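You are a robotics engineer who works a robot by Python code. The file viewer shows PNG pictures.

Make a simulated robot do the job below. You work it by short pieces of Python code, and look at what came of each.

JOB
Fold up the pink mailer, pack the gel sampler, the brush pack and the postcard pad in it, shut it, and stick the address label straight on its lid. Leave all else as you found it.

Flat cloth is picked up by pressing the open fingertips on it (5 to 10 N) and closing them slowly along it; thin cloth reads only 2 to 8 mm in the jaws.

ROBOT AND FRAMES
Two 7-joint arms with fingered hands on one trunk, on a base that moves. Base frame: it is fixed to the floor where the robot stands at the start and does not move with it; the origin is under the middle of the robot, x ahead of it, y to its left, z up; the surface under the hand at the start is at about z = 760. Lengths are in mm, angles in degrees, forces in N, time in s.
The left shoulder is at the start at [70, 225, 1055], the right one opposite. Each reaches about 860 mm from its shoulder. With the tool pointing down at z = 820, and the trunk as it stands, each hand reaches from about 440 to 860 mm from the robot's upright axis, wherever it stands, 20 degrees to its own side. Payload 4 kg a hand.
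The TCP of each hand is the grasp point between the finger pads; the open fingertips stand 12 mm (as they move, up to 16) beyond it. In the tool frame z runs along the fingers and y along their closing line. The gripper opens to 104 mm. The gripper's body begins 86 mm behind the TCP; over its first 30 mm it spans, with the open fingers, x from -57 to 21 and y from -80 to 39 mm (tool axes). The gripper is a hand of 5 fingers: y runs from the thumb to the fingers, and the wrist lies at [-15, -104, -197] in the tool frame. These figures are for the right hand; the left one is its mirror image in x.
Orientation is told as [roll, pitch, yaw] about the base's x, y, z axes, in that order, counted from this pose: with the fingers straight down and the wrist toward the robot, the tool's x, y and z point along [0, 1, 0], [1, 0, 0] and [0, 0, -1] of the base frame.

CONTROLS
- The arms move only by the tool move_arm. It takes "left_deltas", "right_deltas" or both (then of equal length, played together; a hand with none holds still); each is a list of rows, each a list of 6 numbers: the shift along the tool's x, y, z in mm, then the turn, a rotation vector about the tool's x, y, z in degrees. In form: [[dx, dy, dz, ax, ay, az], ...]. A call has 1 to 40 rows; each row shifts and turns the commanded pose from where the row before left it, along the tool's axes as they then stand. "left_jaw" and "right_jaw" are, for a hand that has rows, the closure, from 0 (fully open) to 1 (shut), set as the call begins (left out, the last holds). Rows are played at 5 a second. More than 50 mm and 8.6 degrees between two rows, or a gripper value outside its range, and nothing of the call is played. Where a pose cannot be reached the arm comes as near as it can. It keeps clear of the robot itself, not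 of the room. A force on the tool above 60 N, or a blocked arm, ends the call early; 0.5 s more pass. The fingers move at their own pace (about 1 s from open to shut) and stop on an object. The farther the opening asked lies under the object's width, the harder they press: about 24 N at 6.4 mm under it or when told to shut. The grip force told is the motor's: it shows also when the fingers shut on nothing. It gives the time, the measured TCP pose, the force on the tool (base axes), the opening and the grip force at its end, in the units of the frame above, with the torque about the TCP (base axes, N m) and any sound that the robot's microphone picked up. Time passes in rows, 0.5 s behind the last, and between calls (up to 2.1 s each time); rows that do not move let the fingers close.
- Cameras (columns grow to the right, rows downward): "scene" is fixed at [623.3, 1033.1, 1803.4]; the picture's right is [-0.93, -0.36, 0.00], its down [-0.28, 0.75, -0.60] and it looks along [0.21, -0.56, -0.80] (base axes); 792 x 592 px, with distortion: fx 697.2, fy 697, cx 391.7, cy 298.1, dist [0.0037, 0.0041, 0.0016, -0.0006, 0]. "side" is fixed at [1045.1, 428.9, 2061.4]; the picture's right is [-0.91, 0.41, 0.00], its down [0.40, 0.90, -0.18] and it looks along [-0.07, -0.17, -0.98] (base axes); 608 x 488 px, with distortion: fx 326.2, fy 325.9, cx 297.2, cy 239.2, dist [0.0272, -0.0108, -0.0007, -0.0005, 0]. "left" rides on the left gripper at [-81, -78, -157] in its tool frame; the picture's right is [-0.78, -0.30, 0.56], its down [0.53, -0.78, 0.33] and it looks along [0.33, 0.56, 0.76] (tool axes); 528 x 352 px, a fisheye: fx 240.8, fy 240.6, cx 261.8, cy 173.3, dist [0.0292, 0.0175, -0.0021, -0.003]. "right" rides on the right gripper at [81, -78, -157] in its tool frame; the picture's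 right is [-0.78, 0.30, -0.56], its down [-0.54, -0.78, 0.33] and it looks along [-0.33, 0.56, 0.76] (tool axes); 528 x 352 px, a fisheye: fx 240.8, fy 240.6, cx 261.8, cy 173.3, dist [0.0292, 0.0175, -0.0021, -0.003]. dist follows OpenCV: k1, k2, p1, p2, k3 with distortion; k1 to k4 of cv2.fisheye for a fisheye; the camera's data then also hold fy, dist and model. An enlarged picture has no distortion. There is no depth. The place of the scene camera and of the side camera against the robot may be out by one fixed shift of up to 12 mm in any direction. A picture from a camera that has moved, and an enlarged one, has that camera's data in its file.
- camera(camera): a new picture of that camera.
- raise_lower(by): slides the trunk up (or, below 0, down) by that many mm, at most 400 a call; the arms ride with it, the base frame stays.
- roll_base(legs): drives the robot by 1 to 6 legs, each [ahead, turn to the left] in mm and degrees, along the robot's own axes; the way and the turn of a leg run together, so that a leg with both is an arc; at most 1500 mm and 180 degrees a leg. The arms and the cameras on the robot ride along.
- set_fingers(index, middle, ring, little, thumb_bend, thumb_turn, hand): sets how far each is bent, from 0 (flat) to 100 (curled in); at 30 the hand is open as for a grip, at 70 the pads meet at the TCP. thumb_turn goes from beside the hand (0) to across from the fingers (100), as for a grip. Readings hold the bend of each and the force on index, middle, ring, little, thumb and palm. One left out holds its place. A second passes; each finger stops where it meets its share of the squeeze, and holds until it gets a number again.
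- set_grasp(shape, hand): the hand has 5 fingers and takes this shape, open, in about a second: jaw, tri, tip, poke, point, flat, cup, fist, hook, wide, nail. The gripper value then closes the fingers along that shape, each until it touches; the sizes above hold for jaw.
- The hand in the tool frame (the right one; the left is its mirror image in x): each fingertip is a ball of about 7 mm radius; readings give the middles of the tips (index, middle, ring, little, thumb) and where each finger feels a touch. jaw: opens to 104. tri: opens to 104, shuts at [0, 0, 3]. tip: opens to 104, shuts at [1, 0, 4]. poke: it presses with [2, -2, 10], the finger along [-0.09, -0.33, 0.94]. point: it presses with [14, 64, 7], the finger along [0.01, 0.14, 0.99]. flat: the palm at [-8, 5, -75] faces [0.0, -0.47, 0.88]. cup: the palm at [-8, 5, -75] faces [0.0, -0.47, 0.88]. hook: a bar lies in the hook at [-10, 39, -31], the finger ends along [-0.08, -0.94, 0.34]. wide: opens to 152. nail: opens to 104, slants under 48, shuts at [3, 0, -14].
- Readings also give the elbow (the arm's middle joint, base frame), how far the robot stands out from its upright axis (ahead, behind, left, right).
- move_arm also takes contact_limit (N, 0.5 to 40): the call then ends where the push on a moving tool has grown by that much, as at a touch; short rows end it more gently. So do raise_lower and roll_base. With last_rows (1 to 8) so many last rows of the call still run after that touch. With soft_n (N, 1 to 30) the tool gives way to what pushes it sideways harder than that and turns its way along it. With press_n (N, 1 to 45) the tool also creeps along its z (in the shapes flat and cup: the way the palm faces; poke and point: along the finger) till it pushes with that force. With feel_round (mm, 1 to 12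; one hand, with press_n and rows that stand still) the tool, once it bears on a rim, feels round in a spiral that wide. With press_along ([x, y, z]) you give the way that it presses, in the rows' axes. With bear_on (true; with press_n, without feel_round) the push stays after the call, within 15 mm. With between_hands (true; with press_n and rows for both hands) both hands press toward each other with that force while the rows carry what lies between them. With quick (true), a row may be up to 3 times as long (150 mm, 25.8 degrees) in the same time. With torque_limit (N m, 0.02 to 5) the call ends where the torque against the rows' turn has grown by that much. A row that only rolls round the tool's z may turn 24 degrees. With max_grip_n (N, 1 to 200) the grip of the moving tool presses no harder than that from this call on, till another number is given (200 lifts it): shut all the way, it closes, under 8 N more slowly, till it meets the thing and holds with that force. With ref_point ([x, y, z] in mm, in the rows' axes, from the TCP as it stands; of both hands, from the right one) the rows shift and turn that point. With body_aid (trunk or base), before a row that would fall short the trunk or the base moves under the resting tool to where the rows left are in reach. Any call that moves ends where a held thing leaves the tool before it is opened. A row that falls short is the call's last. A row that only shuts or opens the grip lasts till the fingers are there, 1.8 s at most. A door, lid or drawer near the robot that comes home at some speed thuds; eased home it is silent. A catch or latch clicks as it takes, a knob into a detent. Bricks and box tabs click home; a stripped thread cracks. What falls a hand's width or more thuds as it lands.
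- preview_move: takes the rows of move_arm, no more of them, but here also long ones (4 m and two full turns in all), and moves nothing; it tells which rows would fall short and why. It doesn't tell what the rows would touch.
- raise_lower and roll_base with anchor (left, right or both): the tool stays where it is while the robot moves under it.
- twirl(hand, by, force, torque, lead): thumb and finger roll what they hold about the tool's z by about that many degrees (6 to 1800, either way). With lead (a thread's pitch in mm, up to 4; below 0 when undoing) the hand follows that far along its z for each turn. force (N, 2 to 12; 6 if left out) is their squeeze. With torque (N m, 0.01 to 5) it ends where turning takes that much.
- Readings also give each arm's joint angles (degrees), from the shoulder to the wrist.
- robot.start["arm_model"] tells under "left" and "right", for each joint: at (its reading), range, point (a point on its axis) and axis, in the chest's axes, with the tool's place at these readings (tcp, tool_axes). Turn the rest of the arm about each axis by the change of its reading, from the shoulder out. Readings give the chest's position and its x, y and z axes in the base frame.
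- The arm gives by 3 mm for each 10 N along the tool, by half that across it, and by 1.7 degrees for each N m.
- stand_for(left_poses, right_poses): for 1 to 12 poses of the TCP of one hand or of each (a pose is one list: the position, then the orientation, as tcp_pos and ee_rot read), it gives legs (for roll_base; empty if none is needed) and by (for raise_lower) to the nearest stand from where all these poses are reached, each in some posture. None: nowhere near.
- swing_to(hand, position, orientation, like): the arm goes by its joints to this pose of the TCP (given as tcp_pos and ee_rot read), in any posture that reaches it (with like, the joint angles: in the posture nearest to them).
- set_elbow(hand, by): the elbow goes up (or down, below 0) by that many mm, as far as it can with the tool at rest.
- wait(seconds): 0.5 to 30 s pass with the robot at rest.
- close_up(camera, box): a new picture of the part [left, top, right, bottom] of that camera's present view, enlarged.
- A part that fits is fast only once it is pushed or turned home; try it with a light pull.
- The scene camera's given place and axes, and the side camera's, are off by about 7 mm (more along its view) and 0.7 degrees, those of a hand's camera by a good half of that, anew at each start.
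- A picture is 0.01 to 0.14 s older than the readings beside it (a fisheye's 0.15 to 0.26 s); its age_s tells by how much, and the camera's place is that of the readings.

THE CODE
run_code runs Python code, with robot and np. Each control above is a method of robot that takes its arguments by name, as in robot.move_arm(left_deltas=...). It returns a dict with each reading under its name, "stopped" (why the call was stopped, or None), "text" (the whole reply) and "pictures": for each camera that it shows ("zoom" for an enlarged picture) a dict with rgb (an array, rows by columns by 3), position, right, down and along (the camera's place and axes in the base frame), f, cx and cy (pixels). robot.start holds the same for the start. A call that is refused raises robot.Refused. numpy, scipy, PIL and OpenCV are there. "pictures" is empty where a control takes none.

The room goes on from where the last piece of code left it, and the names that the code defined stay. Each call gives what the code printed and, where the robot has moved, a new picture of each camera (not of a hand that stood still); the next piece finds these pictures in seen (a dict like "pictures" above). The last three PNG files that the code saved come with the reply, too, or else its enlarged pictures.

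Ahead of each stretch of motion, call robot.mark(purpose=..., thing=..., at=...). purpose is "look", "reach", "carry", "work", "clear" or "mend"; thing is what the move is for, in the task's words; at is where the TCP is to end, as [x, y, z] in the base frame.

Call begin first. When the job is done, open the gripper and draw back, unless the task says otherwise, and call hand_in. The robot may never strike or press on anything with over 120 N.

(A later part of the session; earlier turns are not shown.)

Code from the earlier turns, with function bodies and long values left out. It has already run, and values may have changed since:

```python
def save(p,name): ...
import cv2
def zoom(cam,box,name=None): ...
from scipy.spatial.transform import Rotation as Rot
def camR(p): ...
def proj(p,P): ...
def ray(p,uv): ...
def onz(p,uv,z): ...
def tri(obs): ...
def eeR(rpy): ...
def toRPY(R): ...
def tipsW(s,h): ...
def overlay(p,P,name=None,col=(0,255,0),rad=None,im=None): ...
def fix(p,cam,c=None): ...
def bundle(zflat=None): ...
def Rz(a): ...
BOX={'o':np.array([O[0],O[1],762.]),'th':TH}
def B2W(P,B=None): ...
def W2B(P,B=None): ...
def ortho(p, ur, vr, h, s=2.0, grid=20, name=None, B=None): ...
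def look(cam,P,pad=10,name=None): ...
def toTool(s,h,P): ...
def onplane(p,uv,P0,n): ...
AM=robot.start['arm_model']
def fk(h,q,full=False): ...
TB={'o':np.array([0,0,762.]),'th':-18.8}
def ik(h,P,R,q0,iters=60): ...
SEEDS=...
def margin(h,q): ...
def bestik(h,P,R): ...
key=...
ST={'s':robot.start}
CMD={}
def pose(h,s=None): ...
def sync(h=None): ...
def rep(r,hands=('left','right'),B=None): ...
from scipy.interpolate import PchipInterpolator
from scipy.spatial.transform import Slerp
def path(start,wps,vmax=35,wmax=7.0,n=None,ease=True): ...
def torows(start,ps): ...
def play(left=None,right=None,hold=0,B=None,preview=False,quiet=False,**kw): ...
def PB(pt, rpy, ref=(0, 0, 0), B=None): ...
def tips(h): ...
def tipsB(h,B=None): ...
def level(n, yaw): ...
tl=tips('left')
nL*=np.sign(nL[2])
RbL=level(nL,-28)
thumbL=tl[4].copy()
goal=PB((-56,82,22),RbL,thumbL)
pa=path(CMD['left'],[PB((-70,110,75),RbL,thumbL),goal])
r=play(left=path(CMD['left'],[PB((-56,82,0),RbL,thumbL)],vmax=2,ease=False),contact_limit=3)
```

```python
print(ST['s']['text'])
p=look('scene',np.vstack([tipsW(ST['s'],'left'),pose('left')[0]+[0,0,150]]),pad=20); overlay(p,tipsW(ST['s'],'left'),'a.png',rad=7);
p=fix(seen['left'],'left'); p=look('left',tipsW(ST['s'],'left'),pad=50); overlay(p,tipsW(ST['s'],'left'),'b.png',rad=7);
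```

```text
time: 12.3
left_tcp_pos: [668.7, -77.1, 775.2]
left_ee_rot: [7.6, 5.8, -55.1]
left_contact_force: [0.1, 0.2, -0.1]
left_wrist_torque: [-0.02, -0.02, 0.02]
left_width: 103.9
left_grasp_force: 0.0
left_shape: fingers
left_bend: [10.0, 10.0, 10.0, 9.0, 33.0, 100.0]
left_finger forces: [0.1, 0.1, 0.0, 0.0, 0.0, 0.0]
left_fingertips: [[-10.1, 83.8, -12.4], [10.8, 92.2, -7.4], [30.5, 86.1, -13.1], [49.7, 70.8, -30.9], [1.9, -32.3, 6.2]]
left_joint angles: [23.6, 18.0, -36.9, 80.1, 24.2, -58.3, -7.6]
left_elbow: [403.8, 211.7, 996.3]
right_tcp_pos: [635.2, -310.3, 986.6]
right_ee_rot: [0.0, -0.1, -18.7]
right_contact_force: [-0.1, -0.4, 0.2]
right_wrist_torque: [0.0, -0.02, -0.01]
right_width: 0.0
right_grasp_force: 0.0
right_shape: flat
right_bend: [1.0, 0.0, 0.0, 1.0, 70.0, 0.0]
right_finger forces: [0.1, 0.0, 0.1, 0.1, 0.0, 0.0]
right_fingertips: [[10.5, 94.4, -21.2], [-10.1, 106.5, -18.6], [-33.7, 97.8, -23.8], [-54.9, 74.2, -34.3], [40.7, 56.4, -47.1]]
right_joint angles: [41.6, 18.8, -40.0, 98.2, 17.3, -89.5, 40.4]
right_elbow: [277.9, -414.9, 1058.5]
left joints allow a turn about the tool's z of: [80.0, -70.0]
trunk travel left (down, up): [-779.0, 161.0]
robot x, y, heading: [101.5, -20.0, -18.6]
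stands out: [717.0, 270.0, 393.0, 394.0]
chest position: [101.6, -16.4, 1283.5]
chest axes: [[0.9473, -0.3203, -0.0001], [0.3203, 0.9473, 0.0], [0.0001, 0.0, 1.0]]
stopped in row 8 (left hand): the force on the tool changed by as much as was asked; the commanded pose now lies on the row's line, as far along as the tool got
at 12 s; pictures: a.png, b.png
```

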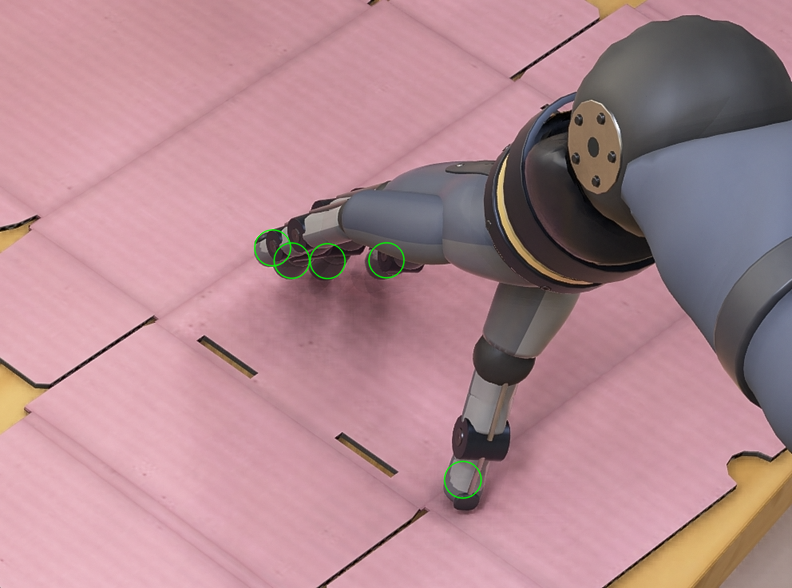

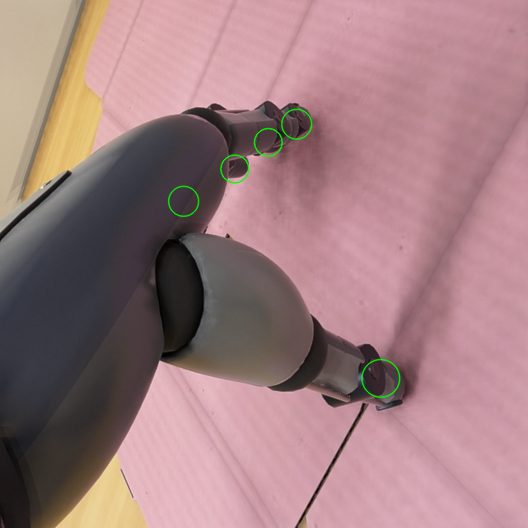

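```python
tl=tips('left'); t4=tl[4]+[0,0,2.0]; nL=np.cross(tl[0]-t4,tl[1]-t4); nL*=np.sign(nL[2]); print(nL/np.linalg.norm(nL)*100)
RbL=level(nL,-38); thumbL=tl[4].copy()
goal=PB((-55,90,14),RbL,thumbL); print(W2B(goal[0]+tl@goal[1].T))
robot.mark(purpose='reach',thing='pink mailer',at=PB((-55,90,9),RbL,thumbL)[0].tolist())
play(left=path(CMD['left'],[(CMD['left'][0]+[2,-1,5],CMD['left'][1]),goal],wmax=4))
r=play(left=[CMD['left']]*10,press_n=7,bear_on=True)
print(tipsB('left')); print(r['text'])
```

```text
[-28.3  13.9  94.9]
[[ 28.5   6.4  12.1]
 [ 48.2  18.5  12.1]
 [ 54.9  35.   23.9]
 [ 53.3  52.9  48.4]
 [-55.   90.   14. ]]
t 14.0 stopped: None
  left tcpB [-30.4  68.7  13.6] rpyB [ 16.5   8.3 -37. ] F_B [ 0.3 -0.6 -0.1] w 94.9 g 0.1 ff [0.1, 0.0, 0.0, 0.0, 0.1, 0.0]
   err left [ 0.5  1.2 -1.3] 0.3
   >> left joints allow a turn about the tool's z of: [80.0, -70.0]
t 16.5 stopped: None
  left tcpB [-30.7  69.8   9.1] rpyB [ 16.5   7.7 -37.2] F_B [-2.   0.6  8.4] w 101.2 g 4.4 ff [0.0, 3.7, 0.0, 0.1, 5.1, 0.1]
   left_mean force [-0.86, 0.65, 5.78]
   right_mean force [-0.03, 0.0, -0.26]
   err left [ 0.3  2.3 -5.8] 0.5
   >> left joints allow a turn about the tool's z of: [80.0, -70.0]
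[[ 31.1   7.1   7.2]
 [ 48.2  22.6   6.2]
 [ 55.   36.9  18.6]
 [ 53.4  54.9  43. ]
 [-51.8  89.5   6.3]]
time: 16.5
left_tcp_pos: [677.7, -90.7, 771.1]
left_ee_rot: [16.5, 7.7, -64.8]
left_contact_force: [-1.5, 1.5, 8.4]
left_mean force: [-0.86, 0.65, 5.78]
left_still pressing with: 7
left_wrist_torque: [-0.12, -0.09, -0.17]
left_width: 101.2
left_grasp_force: 4.4
left_shape: fingers
left_bend: [9.0, 10.0, 10.0, 9.0, 33.0, 100.0]
left_finger forces: [0.0, 3.7, 0.0, 0.1, 5.1, 0.1]
left_fingertips: [[-9.3, 86.6, -13.0], [12.3, 91.0, -6.1], [30.5, 86.1, -13.1], [49.7, 70.8, -30.9], [0.9, -28.1, 7.2]]
left_touch: [-, [8.8, 93.8, -1.2], -, -, [-1.3, -33.2, 12.6]]
left_joint angles: [26.7, 17.1, -42.6, 77.5, 21.2, -56.1, -15.3]
left_elbow: [413.7, 203.5, 1001.4]
right_tcp_pos: [634.6, -310.8, 987.2]
right_ee_rot: [0.0, -0.1, -18.6]
right_contact_force: [0.6, -0.1, 0.9]
right_mean force: [-0.03, 0.0, -0.26]
right_wrist_torque: [0.02, 0.0, -0.02]
right_width: 0.0
right_grasp_force: 0.0
right_shape: flat
right_bend: [0.0, 0.0, 0.0, 1.0, 70.0, 0.0]
right_finger forces: [0.0, 0.0, 0.0, 0.0, 0.0, 0.0]
right_fingertips: [[10.9, 95.8, -22.2], [-10.1, 106.5, -18.6], [-33.7, 97.8, -23.8], [-55.3, 74.6, -36.2], [40.7, 56.4, -47.1]]
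right_joint angles: [41.6, 18.8, -40.0, 98.2, 17.3, -89.5, 40.4]
right_elbow: [277.9, -414.9, 1058.5]
left joints allow a turn about the tool's z of: [80.0, -70.0]
trunk travel left (down, up): [-779.0, 161.0]
robot x, y, heading: [101.5, -20.0, -18.6]
stands out: [716.0, 270.0, 388.0, 394.0]
chest position: [100.5, -15.3, 1283.6]
chest axes: [[0.9473, -0.3203, 0.0011], [0.3203, 0.9473, 0.0002], [-0.0011, 0.0002, 1.0]]
at 16 s; pictures: scene, left, side
```

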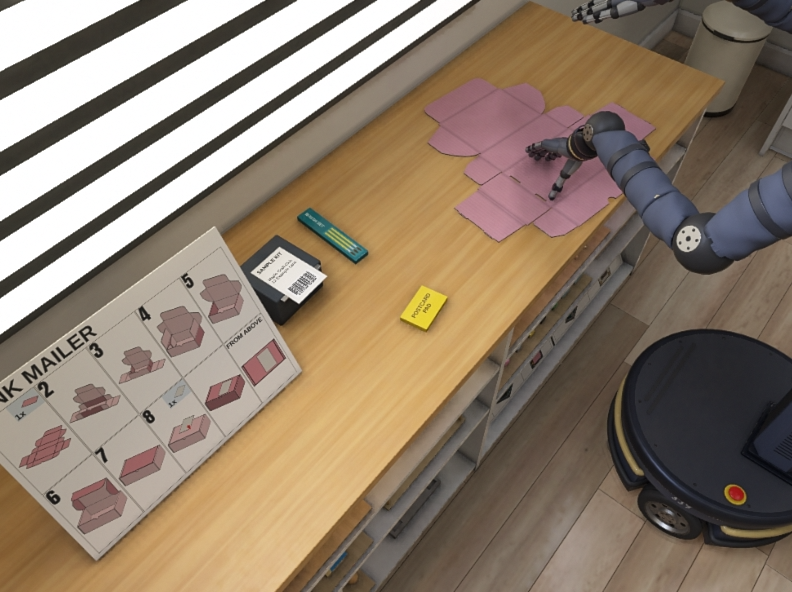

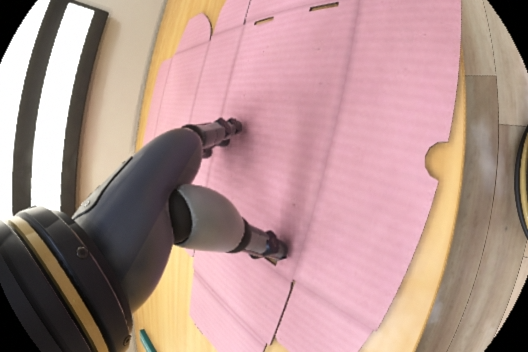

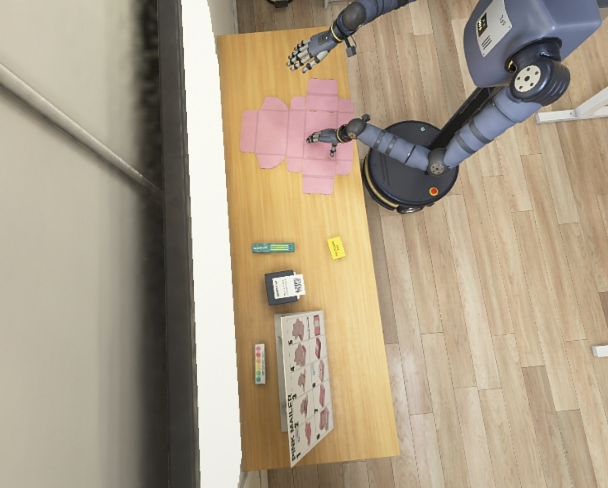

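```python
PT=bundle(762)
vdir=(PT['flapLfar']+PT['flapLnear']-PT['flapRfar']-PT['flapRnear']); TH=np.degrees(np.arctan2(vdir[1],vdir[0]))-90
O=(PT['flapLfar']+PT['flapLnear']+PT['flapRfar']+PT['flapRnear'])/4
BOX={'o':np.array([O[0],O[1],760.]),'th':TH}; TB['o'][2]=760; print(BOX)
p1=look('scene',B2W([[480,-350,0],[600,-350,0],[480,450,0],[600,450,0]],TB))
im=ortho(p1,(520,560),(-450,450),0,s=4,grid=0,B=TB).astype(float).mean(2)
for c in (100,400,800,3000,3400): 
    g=np.diff(im[:,c-30:c+30].mean(1)); print('edge',450-c/4,560-(np.argmin(g[:100])+0.5)/4)
def relB(po,B): return W2B(po[0],B),Rz(-B['th'])@po[1]
def absB(rel,B): return B2W(rel[0],B),Rz(B['th'])@rel[1]
NEW={'o':B2W([576,35,0],TB),'th':-18.8}
rel=relB(CMD['left'],BOX); goal=absB(rel,NEW)
pa=path(CMD['left'],[goal],vmax=9)
play(left=pa,preview=True)
robot.mark(purpose='work',thing='pink mailer',at=goal[0].tolist())
r=play(left=pa,press_n=7,bear_on=True,B=NEW)
print(tipsB('left',NEW))
p=look('side',B2W([[-170,-290,0],[370,-290,0],[370,290,0],[-170,290,0]],NEW),pad=0)
ortho(p,(-170,380),(-290,290),2,s=1.6,name='a.png',B=NEW);
```

```text
scene [2.31, 0.39, 2.42, 0.16, -0.52, 0.25]
side [-0.46, -7.19, -2.16, 0.32, 0.17, -0.17]
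left [1.09, -0.86, 3.43, -0.13, -0.11, -0.35]
right [1.19, -2.48, -4.1, 0.02, 0.43, 0.06]
z 762.4464666675269 rms 0.6987370431629657 3.226232719302743
{'o': array([ 672.4, -168.1,  760. ]), 'th': np.float64(-27.63555363273727)}
edge 425.0 540.625
edge 350.0 540.875
edge 250.0 541.125
edge -300.0 541.625
edge -400.0 541.625
17 rows: every row is in reach
left fingertips at the last pose, as now bent (base frame): [[588.0, -153.0, 765.0], [610.0, -144.0, 764.0], [621.0, -132.0, 776.0], [626.0, -115.0, 800.0], [536.0, -49.0, 765.0]]
t 18.2 stopped: stopped in row 7 (left hand): the held thing left the tool; the commanded pose is now the measured one
  left tcpB [65.1 91.9 12.8] rpyB [ 16.8   8.3 -43.4] F_B [-0.  -0.9 -0.3] w 96.1 g 0.5 ff [0.0, 0.4, 0.1, 0.0, 0.3, 0.0]
   err left [96.3 20.8  1.7] 6.3
   >> left joints allow a turn about the tool's z of: [100.0, -70.0]
   >> stopped in row 7 (left hand): the held thing left the tool; the commanded pose is now the measured one
[[119.6  21.8   9.9]
 [138.1  34.6  10.2]
 [146.7  49.7  21.5]
 [147.2  67.5  46.1]
 [ 51.6 110.6  11.2]]
at 18 s; pictures: scene, left, side, a.png
```

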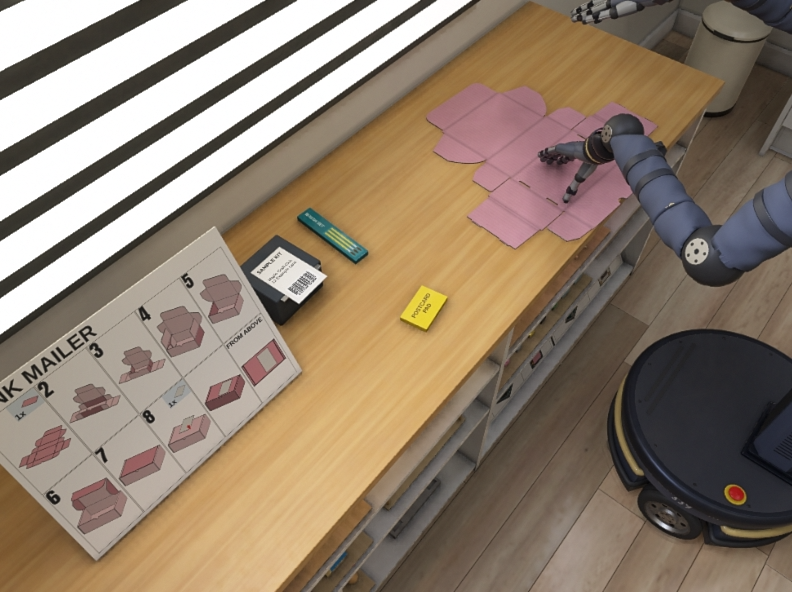

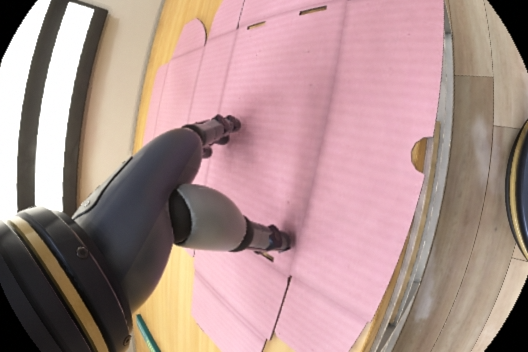

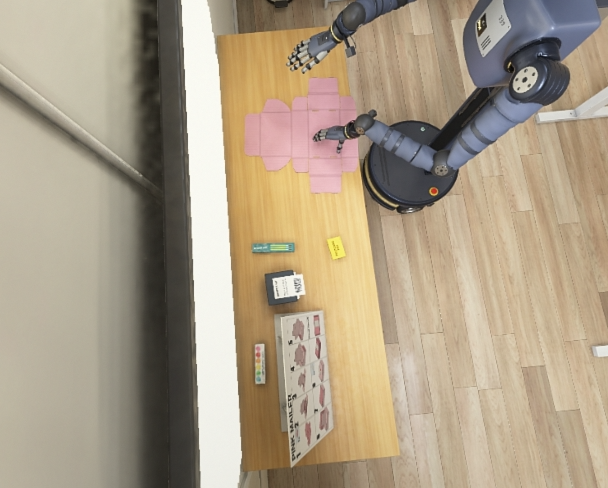

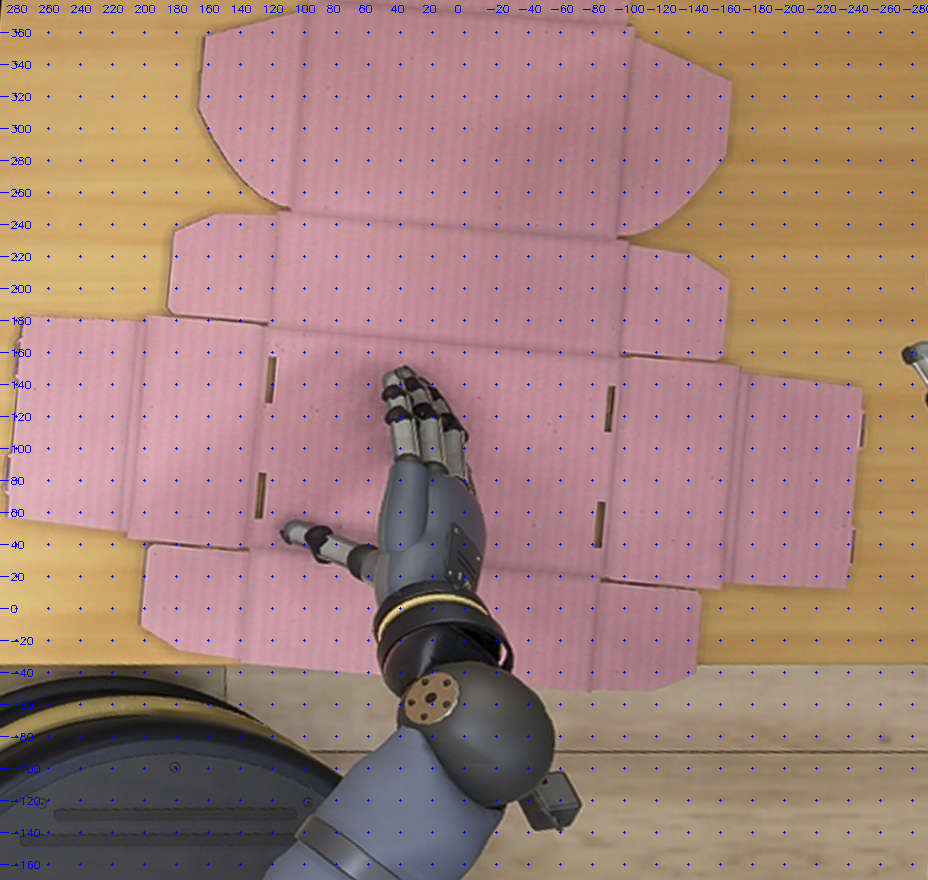

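```python
print('\n'.join(l for l in ST['s']['text'].split('\n') if l.startswith('left')))
# panels of the blank, flat coordinates (u,v)
def rect(u0,u1,v0,v1): return [(u0,v0),(u1,v0),(u1,v1),(u0,v1)]
def mir(p): return [(u,-v) for u,v in p]
PAN={'base':rect(-69,69,-112,112),'front':rect(-140,-69,-109.5,109.5),'back':rect(69,141.5,-109.5,109.5),'lid':rect(141.5,275,-101,101),
'tuck':[(275,-96),(322,-96),(336,-90),(342,-76),(342,76),(336,90),(322,96),(275,96)],
'feL':[(-72,109.5),(-72,170),(-76,174),(-123,174),(-136,150),(-138.5,109.5)],'beL':[(72,109.5),(72,170),(76,174),(124,174),(137,150),(140,109.5)],
'outL':rect(-69.5,70,112,185.5),'spL':rect(-66,67,185.5,192),'inL':[(-65.5,192),(66.5,192),(64,263),(-62.5,263)],
'duL':[(144,101),(147,116),(155,130),(172,145),(201,165),(246,165),(269,101)]}
for k in ['feL','beL','outL','spL','inL','duL']: PAN[k[:-1]+'R']=mir(PAN[k])
def pinkness(rgb):
    a=rgb.astype(float)+1; s=a.sum(2); r,g,b=a[...,0]/s,a[...,1]/s,a[...,2]/s
    pink=((b-g)>0.005)&((r-g)>0.06); wood=((g-b)>0.07)&((r-g)>0.03)
    return pink,wood
def fitflat(p,B0,names=None,h=2):
    ur=(-200,400);vr=(-320,320);s=2
    pink,wood=pinkness(ortho(p,ur,vr,h,s=s,grid=0,B=B0))
    f=cv2.GaussianBlur(pink.astype('float32')-wood.astype('float32'),(0,0),2.0)
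    M=np.zeros(f.shape,'uint8'); Ms=np.zeros(f.shape,'uint8')
    for k,pl in PAN.items():
        a=np.array([[(vr[1]-v)*s,(ur[1]-u)*s] for u,v in pl]); cv2.fillPoly(M,[np.round(a*8).astype('int32')],1,shift=3)
        if names is None or k in names: cv2.fillPoly(Ms,[np.round(a*8).astype('int32')],1,shift=3)
    k=np.ones((21,21),'uint8'); band=((cv2.dilate(M,k)-cv2.erode(M,k))>0)&(cv2.dilate(Ms,k)>0)
    yy,xx=np.nonzero(band); yy=yy[::3];xx=xx[::3]; sg=M[yy,xx]*2.-1; U=ur[1]-yy/s; V=vr[1]-xx/s
    from scipy.ndimage import map_coordinates
    from scipy.optimize import minimize
    def cost(x):
        a=np.radians(x[2]/3); u=np.cos(a)*U-np.sin(a)*V+x[0]; v=np.sin(a)*U+np.cos(a)*V+x[1]
        return -(map_coordinates(f,[(ur[1]-u)*s,(vr[1]-v)*s],order=1)*sg).mean()
    o=minimize(cost,[0,0,0],method='Nelder-Mead',options={'initial_simplex':np.vstack([np.zeros(3),np.eye(3)*4]),'xatol':0.05})
    B={'o':B2W([o.x[0],o.x[1],0],B0),'th':B0['th']+o.x[2]/3}; print('fit TB',W2B(B['o'],TB),round(B['th']-TB['th'],2),round(-o.fun,2)); return B
BOX=fitflat(p,{'o':B2W([97,17,0],NEW),'th':-18.8-4.6})
print(tipsB('left'))
```

```text
left_tcp_pos: [647.8, -86.5, 772.8]
left_ee_rot: [16.8, 8.3, -62.2]
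left_contact_force: [-0.3, -0.8, -0.3]
left_wrist_torque: [0.01, 0.0, -0.06]
left_width: 96.1
left_grasp_force: 0.5
left_shape: fingers
left_bend: [8.0, 10.0, 10.0, 9.0, 33.0, 100.0]
left_finger forces: [0.0, 0.4, 0.1, 0.0, 0.3, 0.0]
left_fingertips: [[-10.1, 87.2, -13.3], [11.3, 91.8, -7.8], [30.5, 86.1, -13.1], [49.7, 70.8, -30.9], [2.7, -22.2, 5.9]]
left_touch: [-, [9.2, 92.7, -1.1], -, -, -]
left_joint angles: [22.4, 17.6, -42.5, 84.6, 15.5, -60.1, -9.2]
left_elbow: [395.8, 215.3, 995.5]
left joints allow a turn about the tool's z of: [100.0, -70.0]
fit TB [673.3  53.5   0. ] -4.9 0.68
[[ 21.9   5.2   9.9]
 [ 39.3  19.5  10.2]
 [ 46.6  35.3  21.5]
 [ 45.5  53.   46.1]
 [-53.4  87.8  11.2]]
at 18 s; pictures: none, as the robot has not moved
```

```python
P,R=CMD['left']
r=play(left=path(CMD['left'],[(P+[0,0,-6.5],R)],vmax=2,ease=False),hold=2)
print(tipsB('left'),r['left_touch'])
```

```text
t 19.6 stopped: None
  left tcpB [-37.9  70.9  11. ] rpyB [ 17.1   8.  -38.4] F_B [-1.7  1.7 10.5] w 91.7 g 5.3 ff [0.1, 1.4, 0.1, 0.0, 9.2, 0.1]
   left_mean force [0.06, 0.57, 10.5]
   right_mean force [0.14, -0.13, 0.12]
   err left [0.4 0.5 4.7] 0.4
   >> left joints allow a turn about the tool's z of: [100.0, -70.0]
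[[ 21.4   6.5   9.5]
 [ 39.7  19.8   8.9]
 [ 47.   35.9  20.3]
 [ 45.7  53.6  44.9]
 [-47.   87.8   9.3]] [None, [8.7, 92.7, -1.5], None, None, [3.7, -24.2, 14.1]]
at 20 s; pictures: scene, left, side
```

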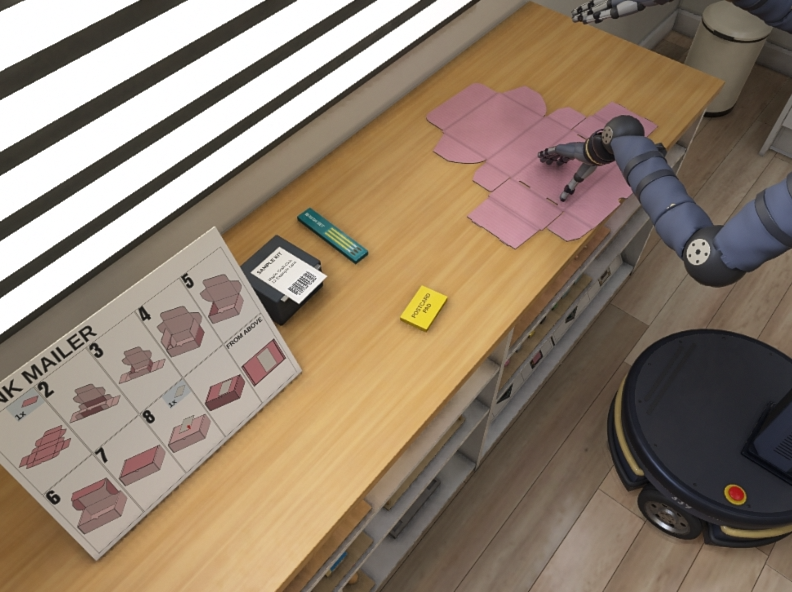

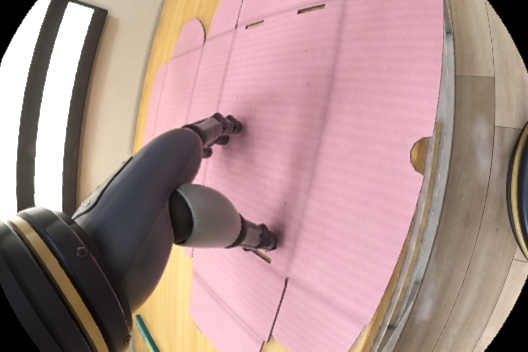

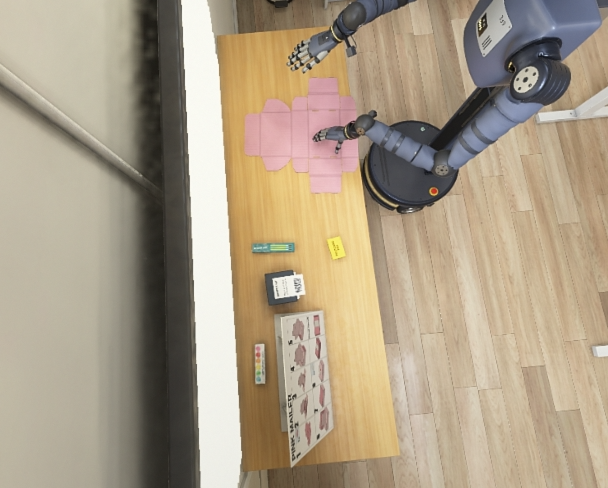

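```python
def rotabout(po,pt,axis,deg):
    Q=Rot.from_rotvec(np.asarray(axis,float)/np.linalg.norm(axis)*deg,degrees=True).as_matrix(); pt=np.asarray(pt,float)
    return pt+Q@(po[0]-pt),Q@po[1]
tw=tipsW(ST['s'],'left'); d=tw[1]-tw[4]; ax=np.cross([0,0,1],d)
p0=rotabout(CMD['left'],tw[4],ax,1.0); p0=(p0[0]+[0,0,0.8],p0[1])
NEW={'o':B2W([541+28,35,0],TB),'th':-18.8}
MID={'o':B2W([610,42,0],TB),'th':-18.8-1.9}
goal=absB(relB(p0,BOX),MID)
r=play(left=[p0,p0]+path(p0,[goal],vmax=9),B=MID)
print(tipsB('left',MID),r['left_touch'])
p=look('side',B2W([[-170,-290,0],[370,-290,0],[370,290,0],[-170,290,0]],MID),pad=0)
BOX=fitflat(p,MID); print(tipsB('left'))
```

```text
t 21.8 stopped: stopped in row 9 (left hand): the held thing left the tool; the commanded pose is now the measured one
  left tcpB [-4.4 78.  16.9] rpyB [ 17.4   8.8 -39.8] F_B [ 0.1 -0.6  6.6] w 89.8 g 3.3 ff [0.0, 0.1, 0.0, 0.0, 5.9, 0.0]
   err left [33.9  7.6 10.1] 1.6
   >> left joints allow a turn about the tool's z of: [130.0, -70.0]
   >> stopped in row 9 (left hand): the held thing left the tool; the commanded pose is now the measured one
[[ 52.3  12.8  12.7]
 [ 72.5  25.4  13.5]
 [ 79.6  40.8  25.1]
 [ 79.   58.2  49.9]
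 [-26.5  81.4   9.5]] [None, None, None, None, [-17.0, -21.9, 13.2]]
fit TB [646.4  45.7   0. ] -1.01 0.69
[[ 16.2   7.6  12.7]
 [ 36.5  19.9  13.5]
 [ 43.9  35.2  25.1]
 [ 43.5  52.6  49.9]
 [-61.6  77.5   9.5]]
at 22 s; pictures: scene, left, side, 061_zoom.png
```

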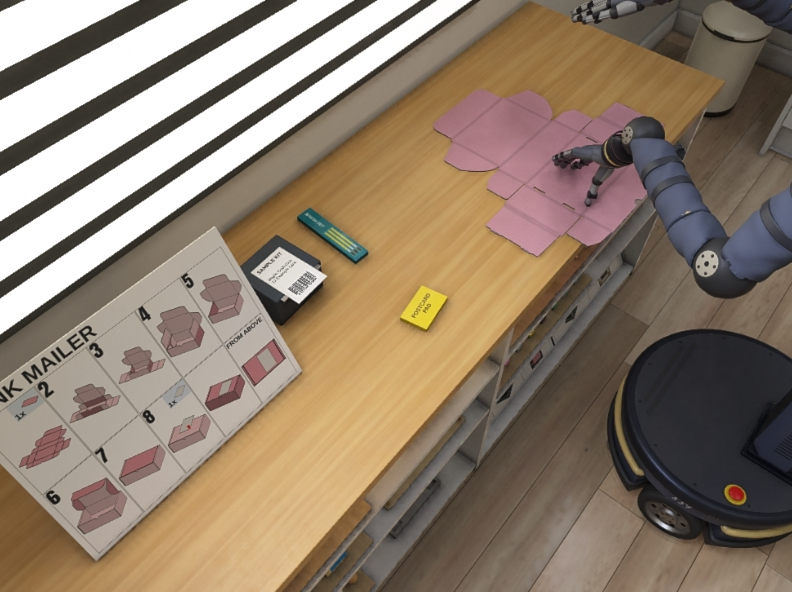

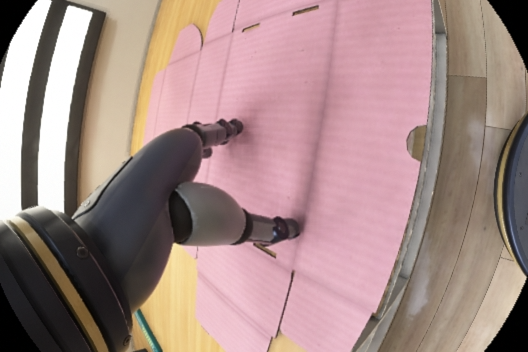

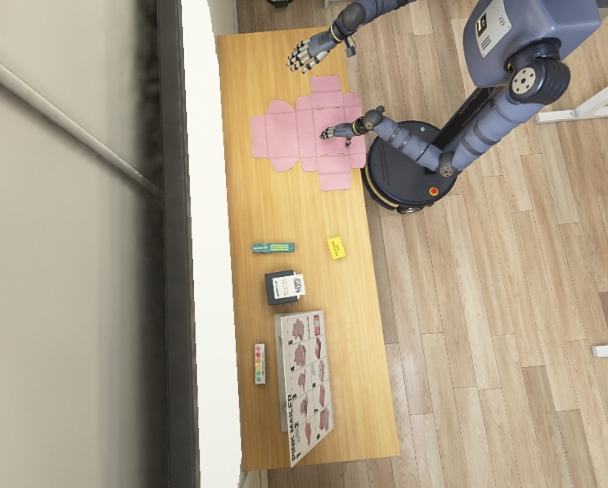

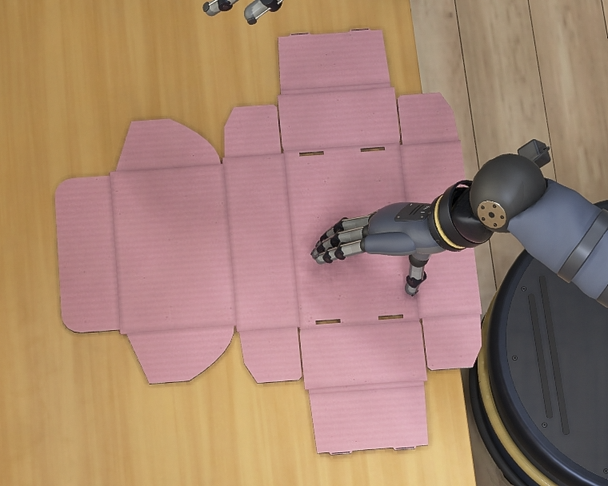

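```python
print('\n'.join(l for l in ST['s']['text'].split('\n') if l.startswith('left') or 'finger' in l or 'bend' in l))
p=look('scene',np.vstack([tipsW(ST['s'],'left'),pose('left')[0]+[0,0,120]]),pad=15); overlay(p,tipsW(ST['s'],'left'),'a.png',rad=7);
```

```text
left_tcp_pos: [614.4, -82.3, 776.9]
left_ee_rot: [17.4, 8.8, -60.5]
left_contact_force: [-0.1, -0.6, 6.6]
left_wrist_torque: [0.08, 0.11, -0.04]
left_width: 89.8
left_grasp_force: 3.3
left_shape: fingers
left_bend: [9.0, 10.0, 10.0, 9.0, 82.0, 99.0]
left_finger forces: [0.0, 0.1, 0.0, 0.0, 5.9, 0.0]
left_fingertips: [[-10.5, 85.0, -12.6], [11.7, 92.2, -7.7], [30.5, 86.1, -13.1], [49.7, 70.8, -30.9], [-14.0, -17.8, 6.3]]
left_touch: [-, -, -, -, [-17.0, -21.9, 13.2]]
left_joint angles: [18.1, 18.0, -42.9, 91.5, 10.5, -64.0, -4.8]
left_elbow: [376.4, 224.6, 984.1]
right_bend: [1.0, 0.0, 0.0, 1.0, 70.0, 0.0]
right_finger forces: [0.0, 0.0, 0.0, 0.0, 0.1, 0.0]
right_fingertips: [[10.7, 92.6, -21.3], [-10.1, 106.5, -18.6], [-33.7, 97.8, -23.8], [-55.3, 74.6, -36.2], [40.7, 56.4, -47.1]]
left joints allow a turn about the tool's z of: [130.0, -70.0]
at 22 s; pictures: a.png
```

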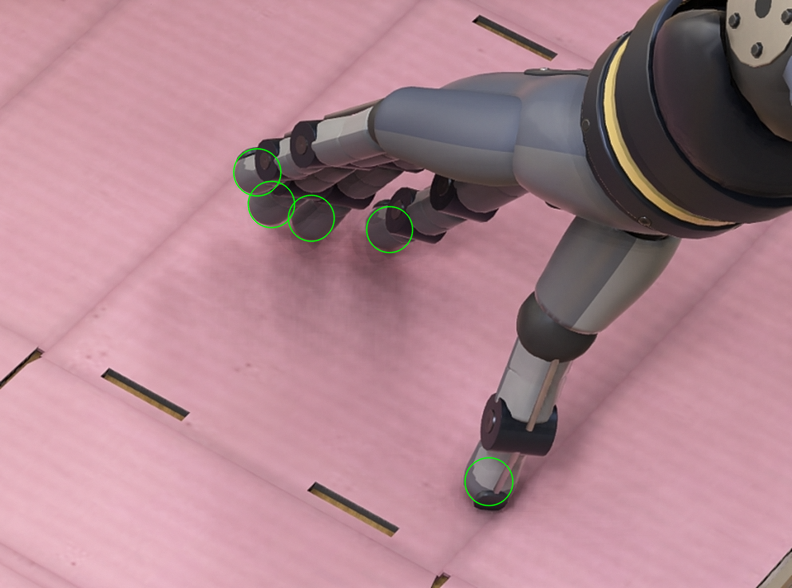

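```python
r=robot.set_fingers(index=13,middle=10,hand='left'); rep(r,('left',)); print(tips('left'),r['left_bend']); print(tipsB('left'))
```

```text
t 23.1 stopped: None
  left tcpB [-39.   72.5  17.6] rpyB [ 17.4   8.7 -40.8] F_B [ 0.7 -0.5  4.7] w 84.4 g 2.4 ff [0.0, 0.1, 0.1, 0.0, 4.6, 0.0]
   left_mean force [0.39, 0.41, 4.02]
   right_mean force [0.16, -0.02, -0.16]
[[ -8.7  82.1 -11.1]
 [ 11.7  92.2  -7.7]
 [ 30.5  86.1 -13.1]
 [ 49.7  70.8 -30.9]
 [ -5.4 -15.6   6. ]] [13.0, 10.0, 10.0, 9.0, 80.0, 100.0]
[[ 15.8   9.9  13.1]
 [ 37.1  18.6  14.4]
 [ 44.4  33.9  25.9]
 [ 44.1  51.3  50.7]
 [-53.7  80.8  12.7]]
at 23 s; pictures: scene, left, side
```

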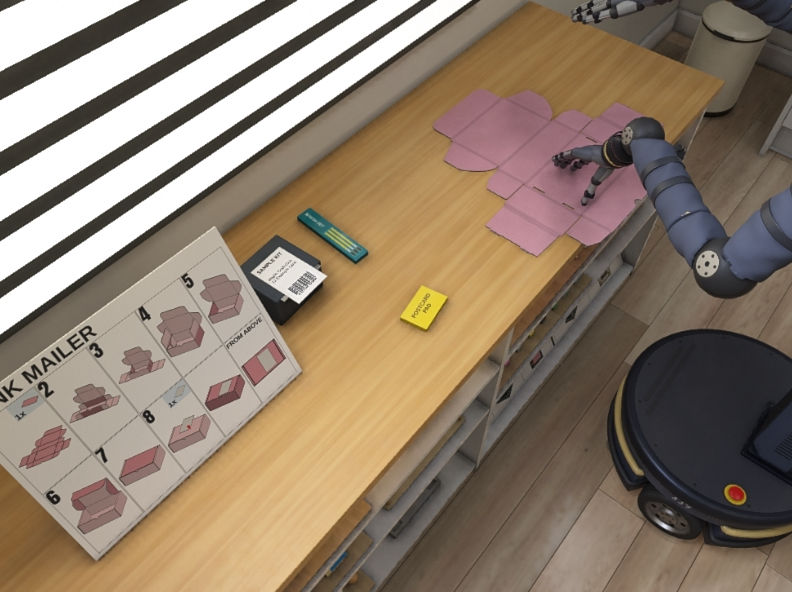

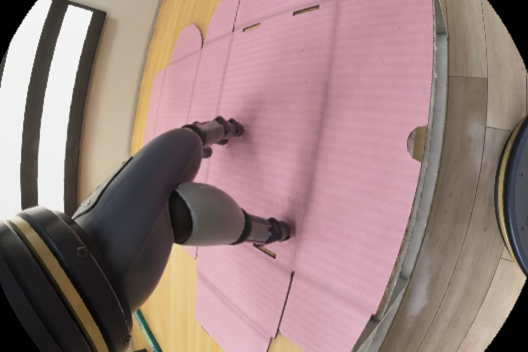

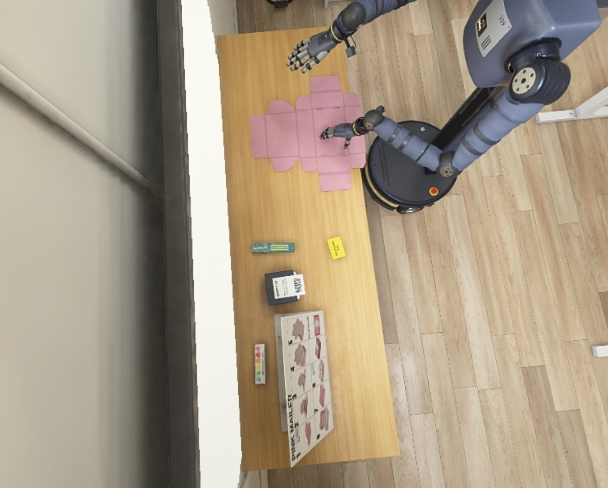

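```python
sync('left'); P,R=CMD['left']
MIDF={'left':np.array([10.1,106.5,-18.6]),'right':np.array([-10.1,106.5,-18.6])}
goal=PB((-56,3,22),(0,-3,-22),MIDF['left'])
robot.mark(purpose='mend',thing='pink mailer',at=goal[0].tolist())
play(left=path(CMD['left'],[(P+[0,0,18],R)],vmax=9,ease=False),quiet=True)
r=robot.set_grasp(shape='flat',hand='left'); ST['s']=r
p=look('side',B2W([[-170,-290,0],[370,-290,0],[370,290,0],[-170,290,0]]),pad=0); BOX=fitflat(p,BOX)
goal=PB((-56,3,20),(0,-3,-22),MIDF['left'])
pa=path(CMD['left'],[PB((-25,10,42),(6,0,-28),MIDF['left']),goal],vmax=25,wmax=5)
NEW={'o':B2W([541+30,42,0],TB),'th':-18.8}
play(left=pa+path(goal,[PB((-56,3,0),(0,-3,-22),MIDF['left'],NEW)]),preview=True)
play(left=pa); print(tips('left')); print(tipsB('left'))
```

```text
>> left joints allow a turn about the tool's z of: [150.0, -70.0]
fit TB [646.7  45.9   0. ] -1.09 0.68
13 rows: every row is in reach
left fingertips at the last pose, as now bent (base frame): [[475.0, -130.0, 758.0], [500.0, -121.0, 756.0], [507.0, -100.0, 762.0], [504.0, -68.0, 770.0], [423.0, -130.0, 782.0]]
t 27.0 stopped: None
  left tcpB [-157.8   33.7   -8.2] rpyB [ -0.3  -2.8 -21.8] F_B [-0.1 -0.3  0.3] w 0.1 g 0.1 ff [0.0, 0.0, 0.1, 0.0, 0.1, 0.0]
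   err left [-0.3  0.6 -4.1] 0.4
   >> left joints allow a turn about the tool's z of: [250.0, -40.0]
[[-10.7  93.3 -21.6]
 [ 11.5 105.8 -18.3]
 [ 31.5  97.4 -23.7]
 [ 55.1  76.  -36. ]
 [-40.2  55.6 -46.9]]
[[ -76.2  -10.3   18. ]
 [ -56.2    5.6   15.2]
 [ -56.8   27.4   20.1]
 [ -68.4   57.5   31.2]
 [-123.2  -23.1   41.6]]
at 27 s; pictures: scene, left, side, 070_zoom.png
```

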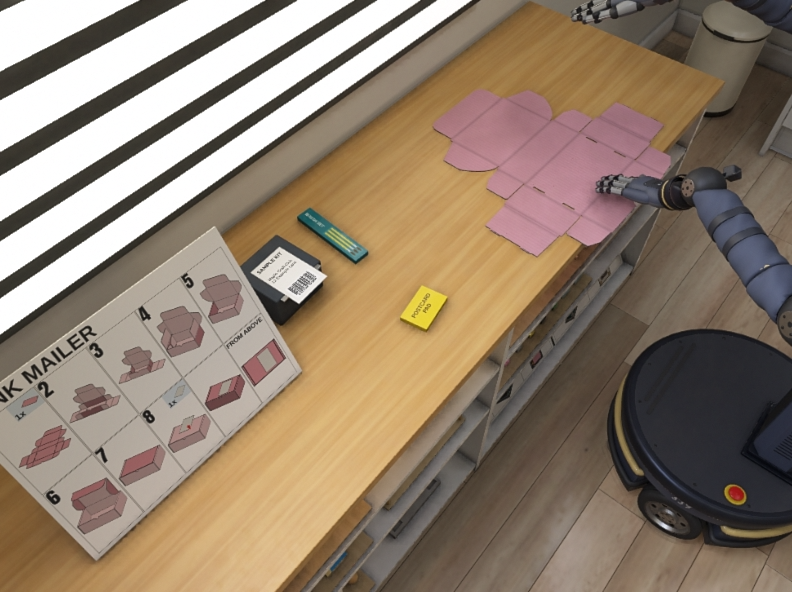

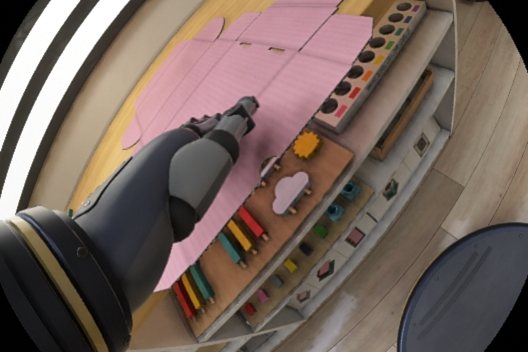

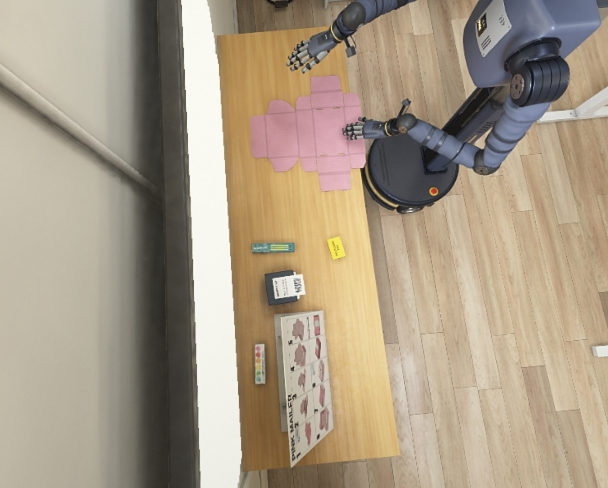

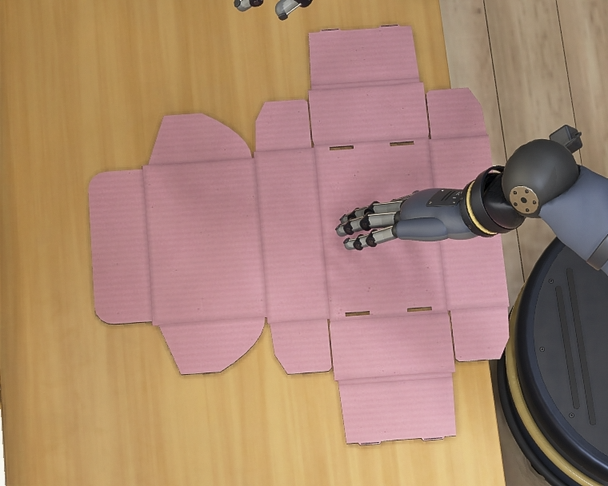

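```python
sync('left'); P,R=CMD['left']
robot.mark(purpose='work',thing='pink mailer',at=(P+B2W([-75,0,-10],{'o':np.zeros(3),'th':-18.8})).tolist())
r=play(left=path(CMD['left'],[(P+[0,0,-10],R)],vmax=2.5,ease=False),hold=2); print(tipsB('left'),r['left_touch'])
```

```text
t 28.7 stopped: None
  left tcpB [-157.7   33.4  -16.4] rpyB [ -0.2  -3.  -21.7] F_B [ 0.4 -0.2  1.8] w 0.1 g 0.1 ff [0.0, 1.4, 0.0, 0.1, 0.1, 0.0]
   left_mean force [-0.43, 0.38, 1.11]
   right_mean force [0.23, 0.08, 0.21]
   err left [ 0.1 -0.3  1.8] 0.2
   >> left joints allow a turn about the tool's z of: [250.0, -30.0]
[[ -76.7  -11.6   10.5]
 [ -56.     3.6    8.1]
 [ -56.8   27.3   12.3]
 [ -68.5   57.4   23.3]
 [-123.2  -23.4   33.5]] [None, [10.7, 106.4, -13.9], None, None, None]
at 29 s; pictures: scene, left, side
```

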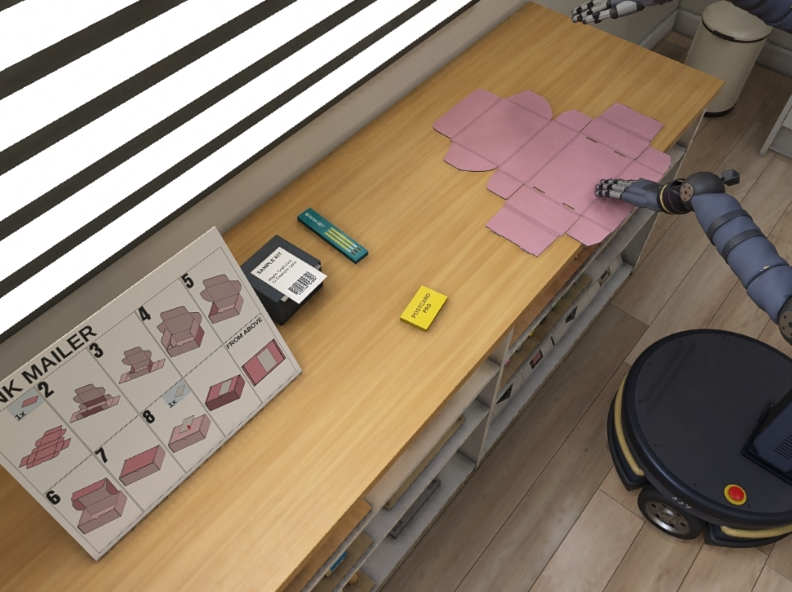

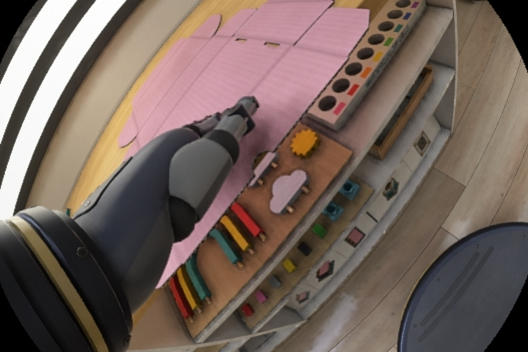

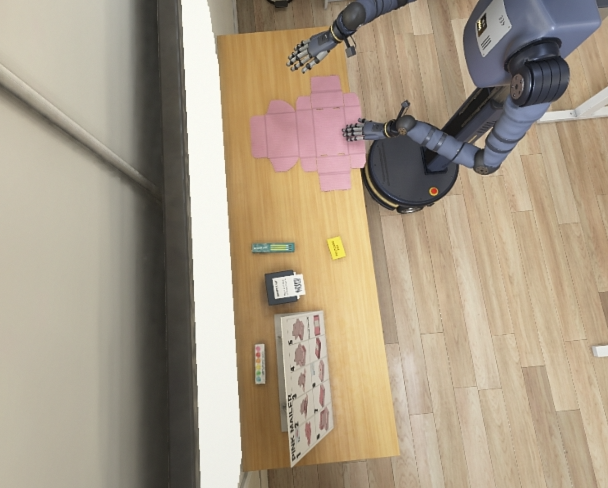

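```python
def vecB(v,B=None): return Rz((B or BOX)['th'])@np.asarray(v,float)
def shift(po,v,B=None): return (po[0]+vecB(v,B),po[1])
p0=shift(CMD['left'],(0,0,-4)); 
r=play(left=path(CMD['left'],[p0],vmax=2,ease=False)+path(p0,[shift(p0,(-76,0,0),TB)],vmax=9),hold=2,B=TB); print(tipsB('left',TB),r['left_touch'])
G={'o':B2W([571,46,0],TB),'th':-19.5}
p=look('side',B2W([[-170,-290,0],[370,-290,0],[370,290,0],[-170,290,0]],G),pad=0); BOX=fitflat(p,G); print(tipsB('left'))
```

```text
t 32.2 stopped: None
  left tcpB [413.1  83.  -20. ] rpyB [ -0.2  -3.7 -23. ] F_B [ 1.7 -0.6  4. ] w 0.1 g 0.0 ff [0.0, 3.8, 0.0, 0.0, 0.1, 0.1]
   left_mean force [1.51, -1.16, 4.02]
   right_mean force [0.24, 0.22, 0.02]
   err left [-0.5  0.4  2.2] 0.9
   >> left joints allow a turn about the tool's z of: [280.0, -30.0]
[[496.3  35.7  10.7]
 [513.7  51.8   5.9]
 [514.1  74.8  10.7]
 [502.4 105.1  20.6]
 [445.7  25.6  30.5]] [None, [10.2, 104.8, -14.2], None, None, None]
fit TB [593.7  46.1   0. ] -0.78 0.18
[[ -97.3  -11.7   10.7]
 [ -80.1    4.6    5.9]
 [ -80.    27.7   10.7]
 [ -92.1   57.7   20.6]
 [-147.7  -22.5   30.5]]
at 32 s; pictures: scene, left, side, 078_zoom.png
```

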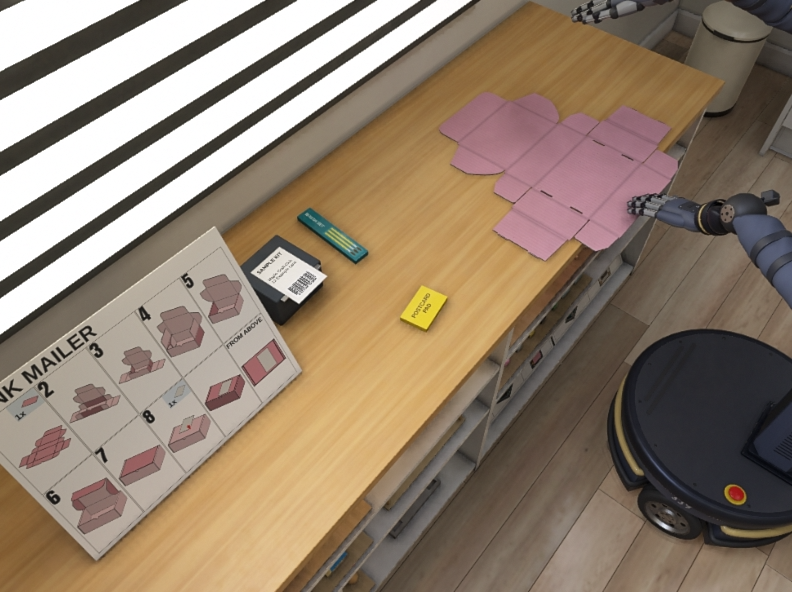

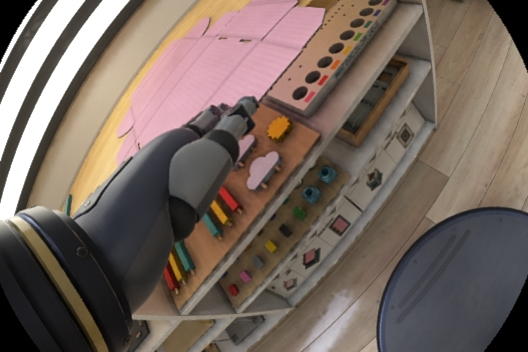

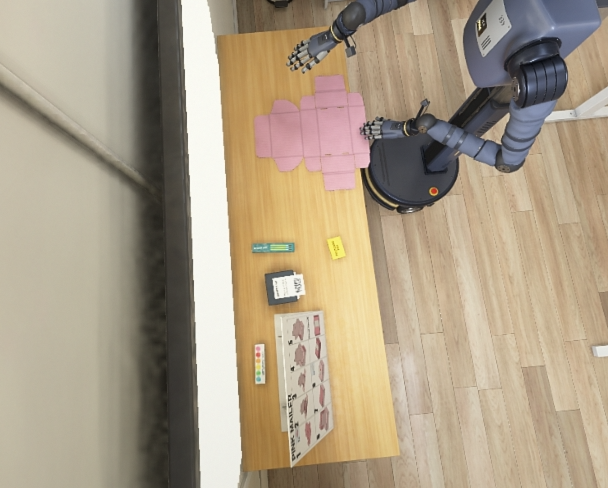

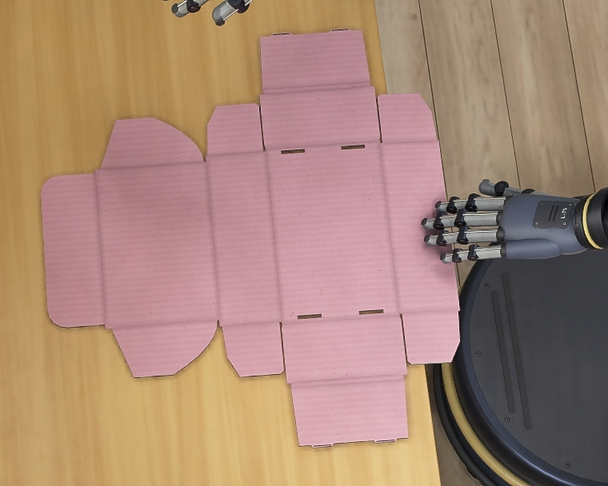

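```python
G={'o':B2W([632,46,0],TB),'th':-19.3}
BOX=fitflat(p,G,names=['lid','tuck','duL','duR']); print(tipsB('left'))
ortho(p,(-170,380),(-290,290),2,s=1.6,name='a.png');
pc=look('scene',B2W([[-150,-270,0],[350,-170,0],[350,170,0],[-150,270,0],[60,270,0]]),pad=0); 
ortho(pc,(-170,380),(-290,290),2,s=1.6,name='b.png'); save(pc,'c.png')
```

```text
fit TB [629.   45.8   0. ] -1.07 0.78
[[-132.5  -12.6   10.7]
 [-115.4    3.8    5.9]
 [-115.4   26.9   10.7]
 [-127.7   56.9   20.6]
 [-182.9  -23.6   30.5]]
at 32 s; pictures: a.png, b.png, c.png
```

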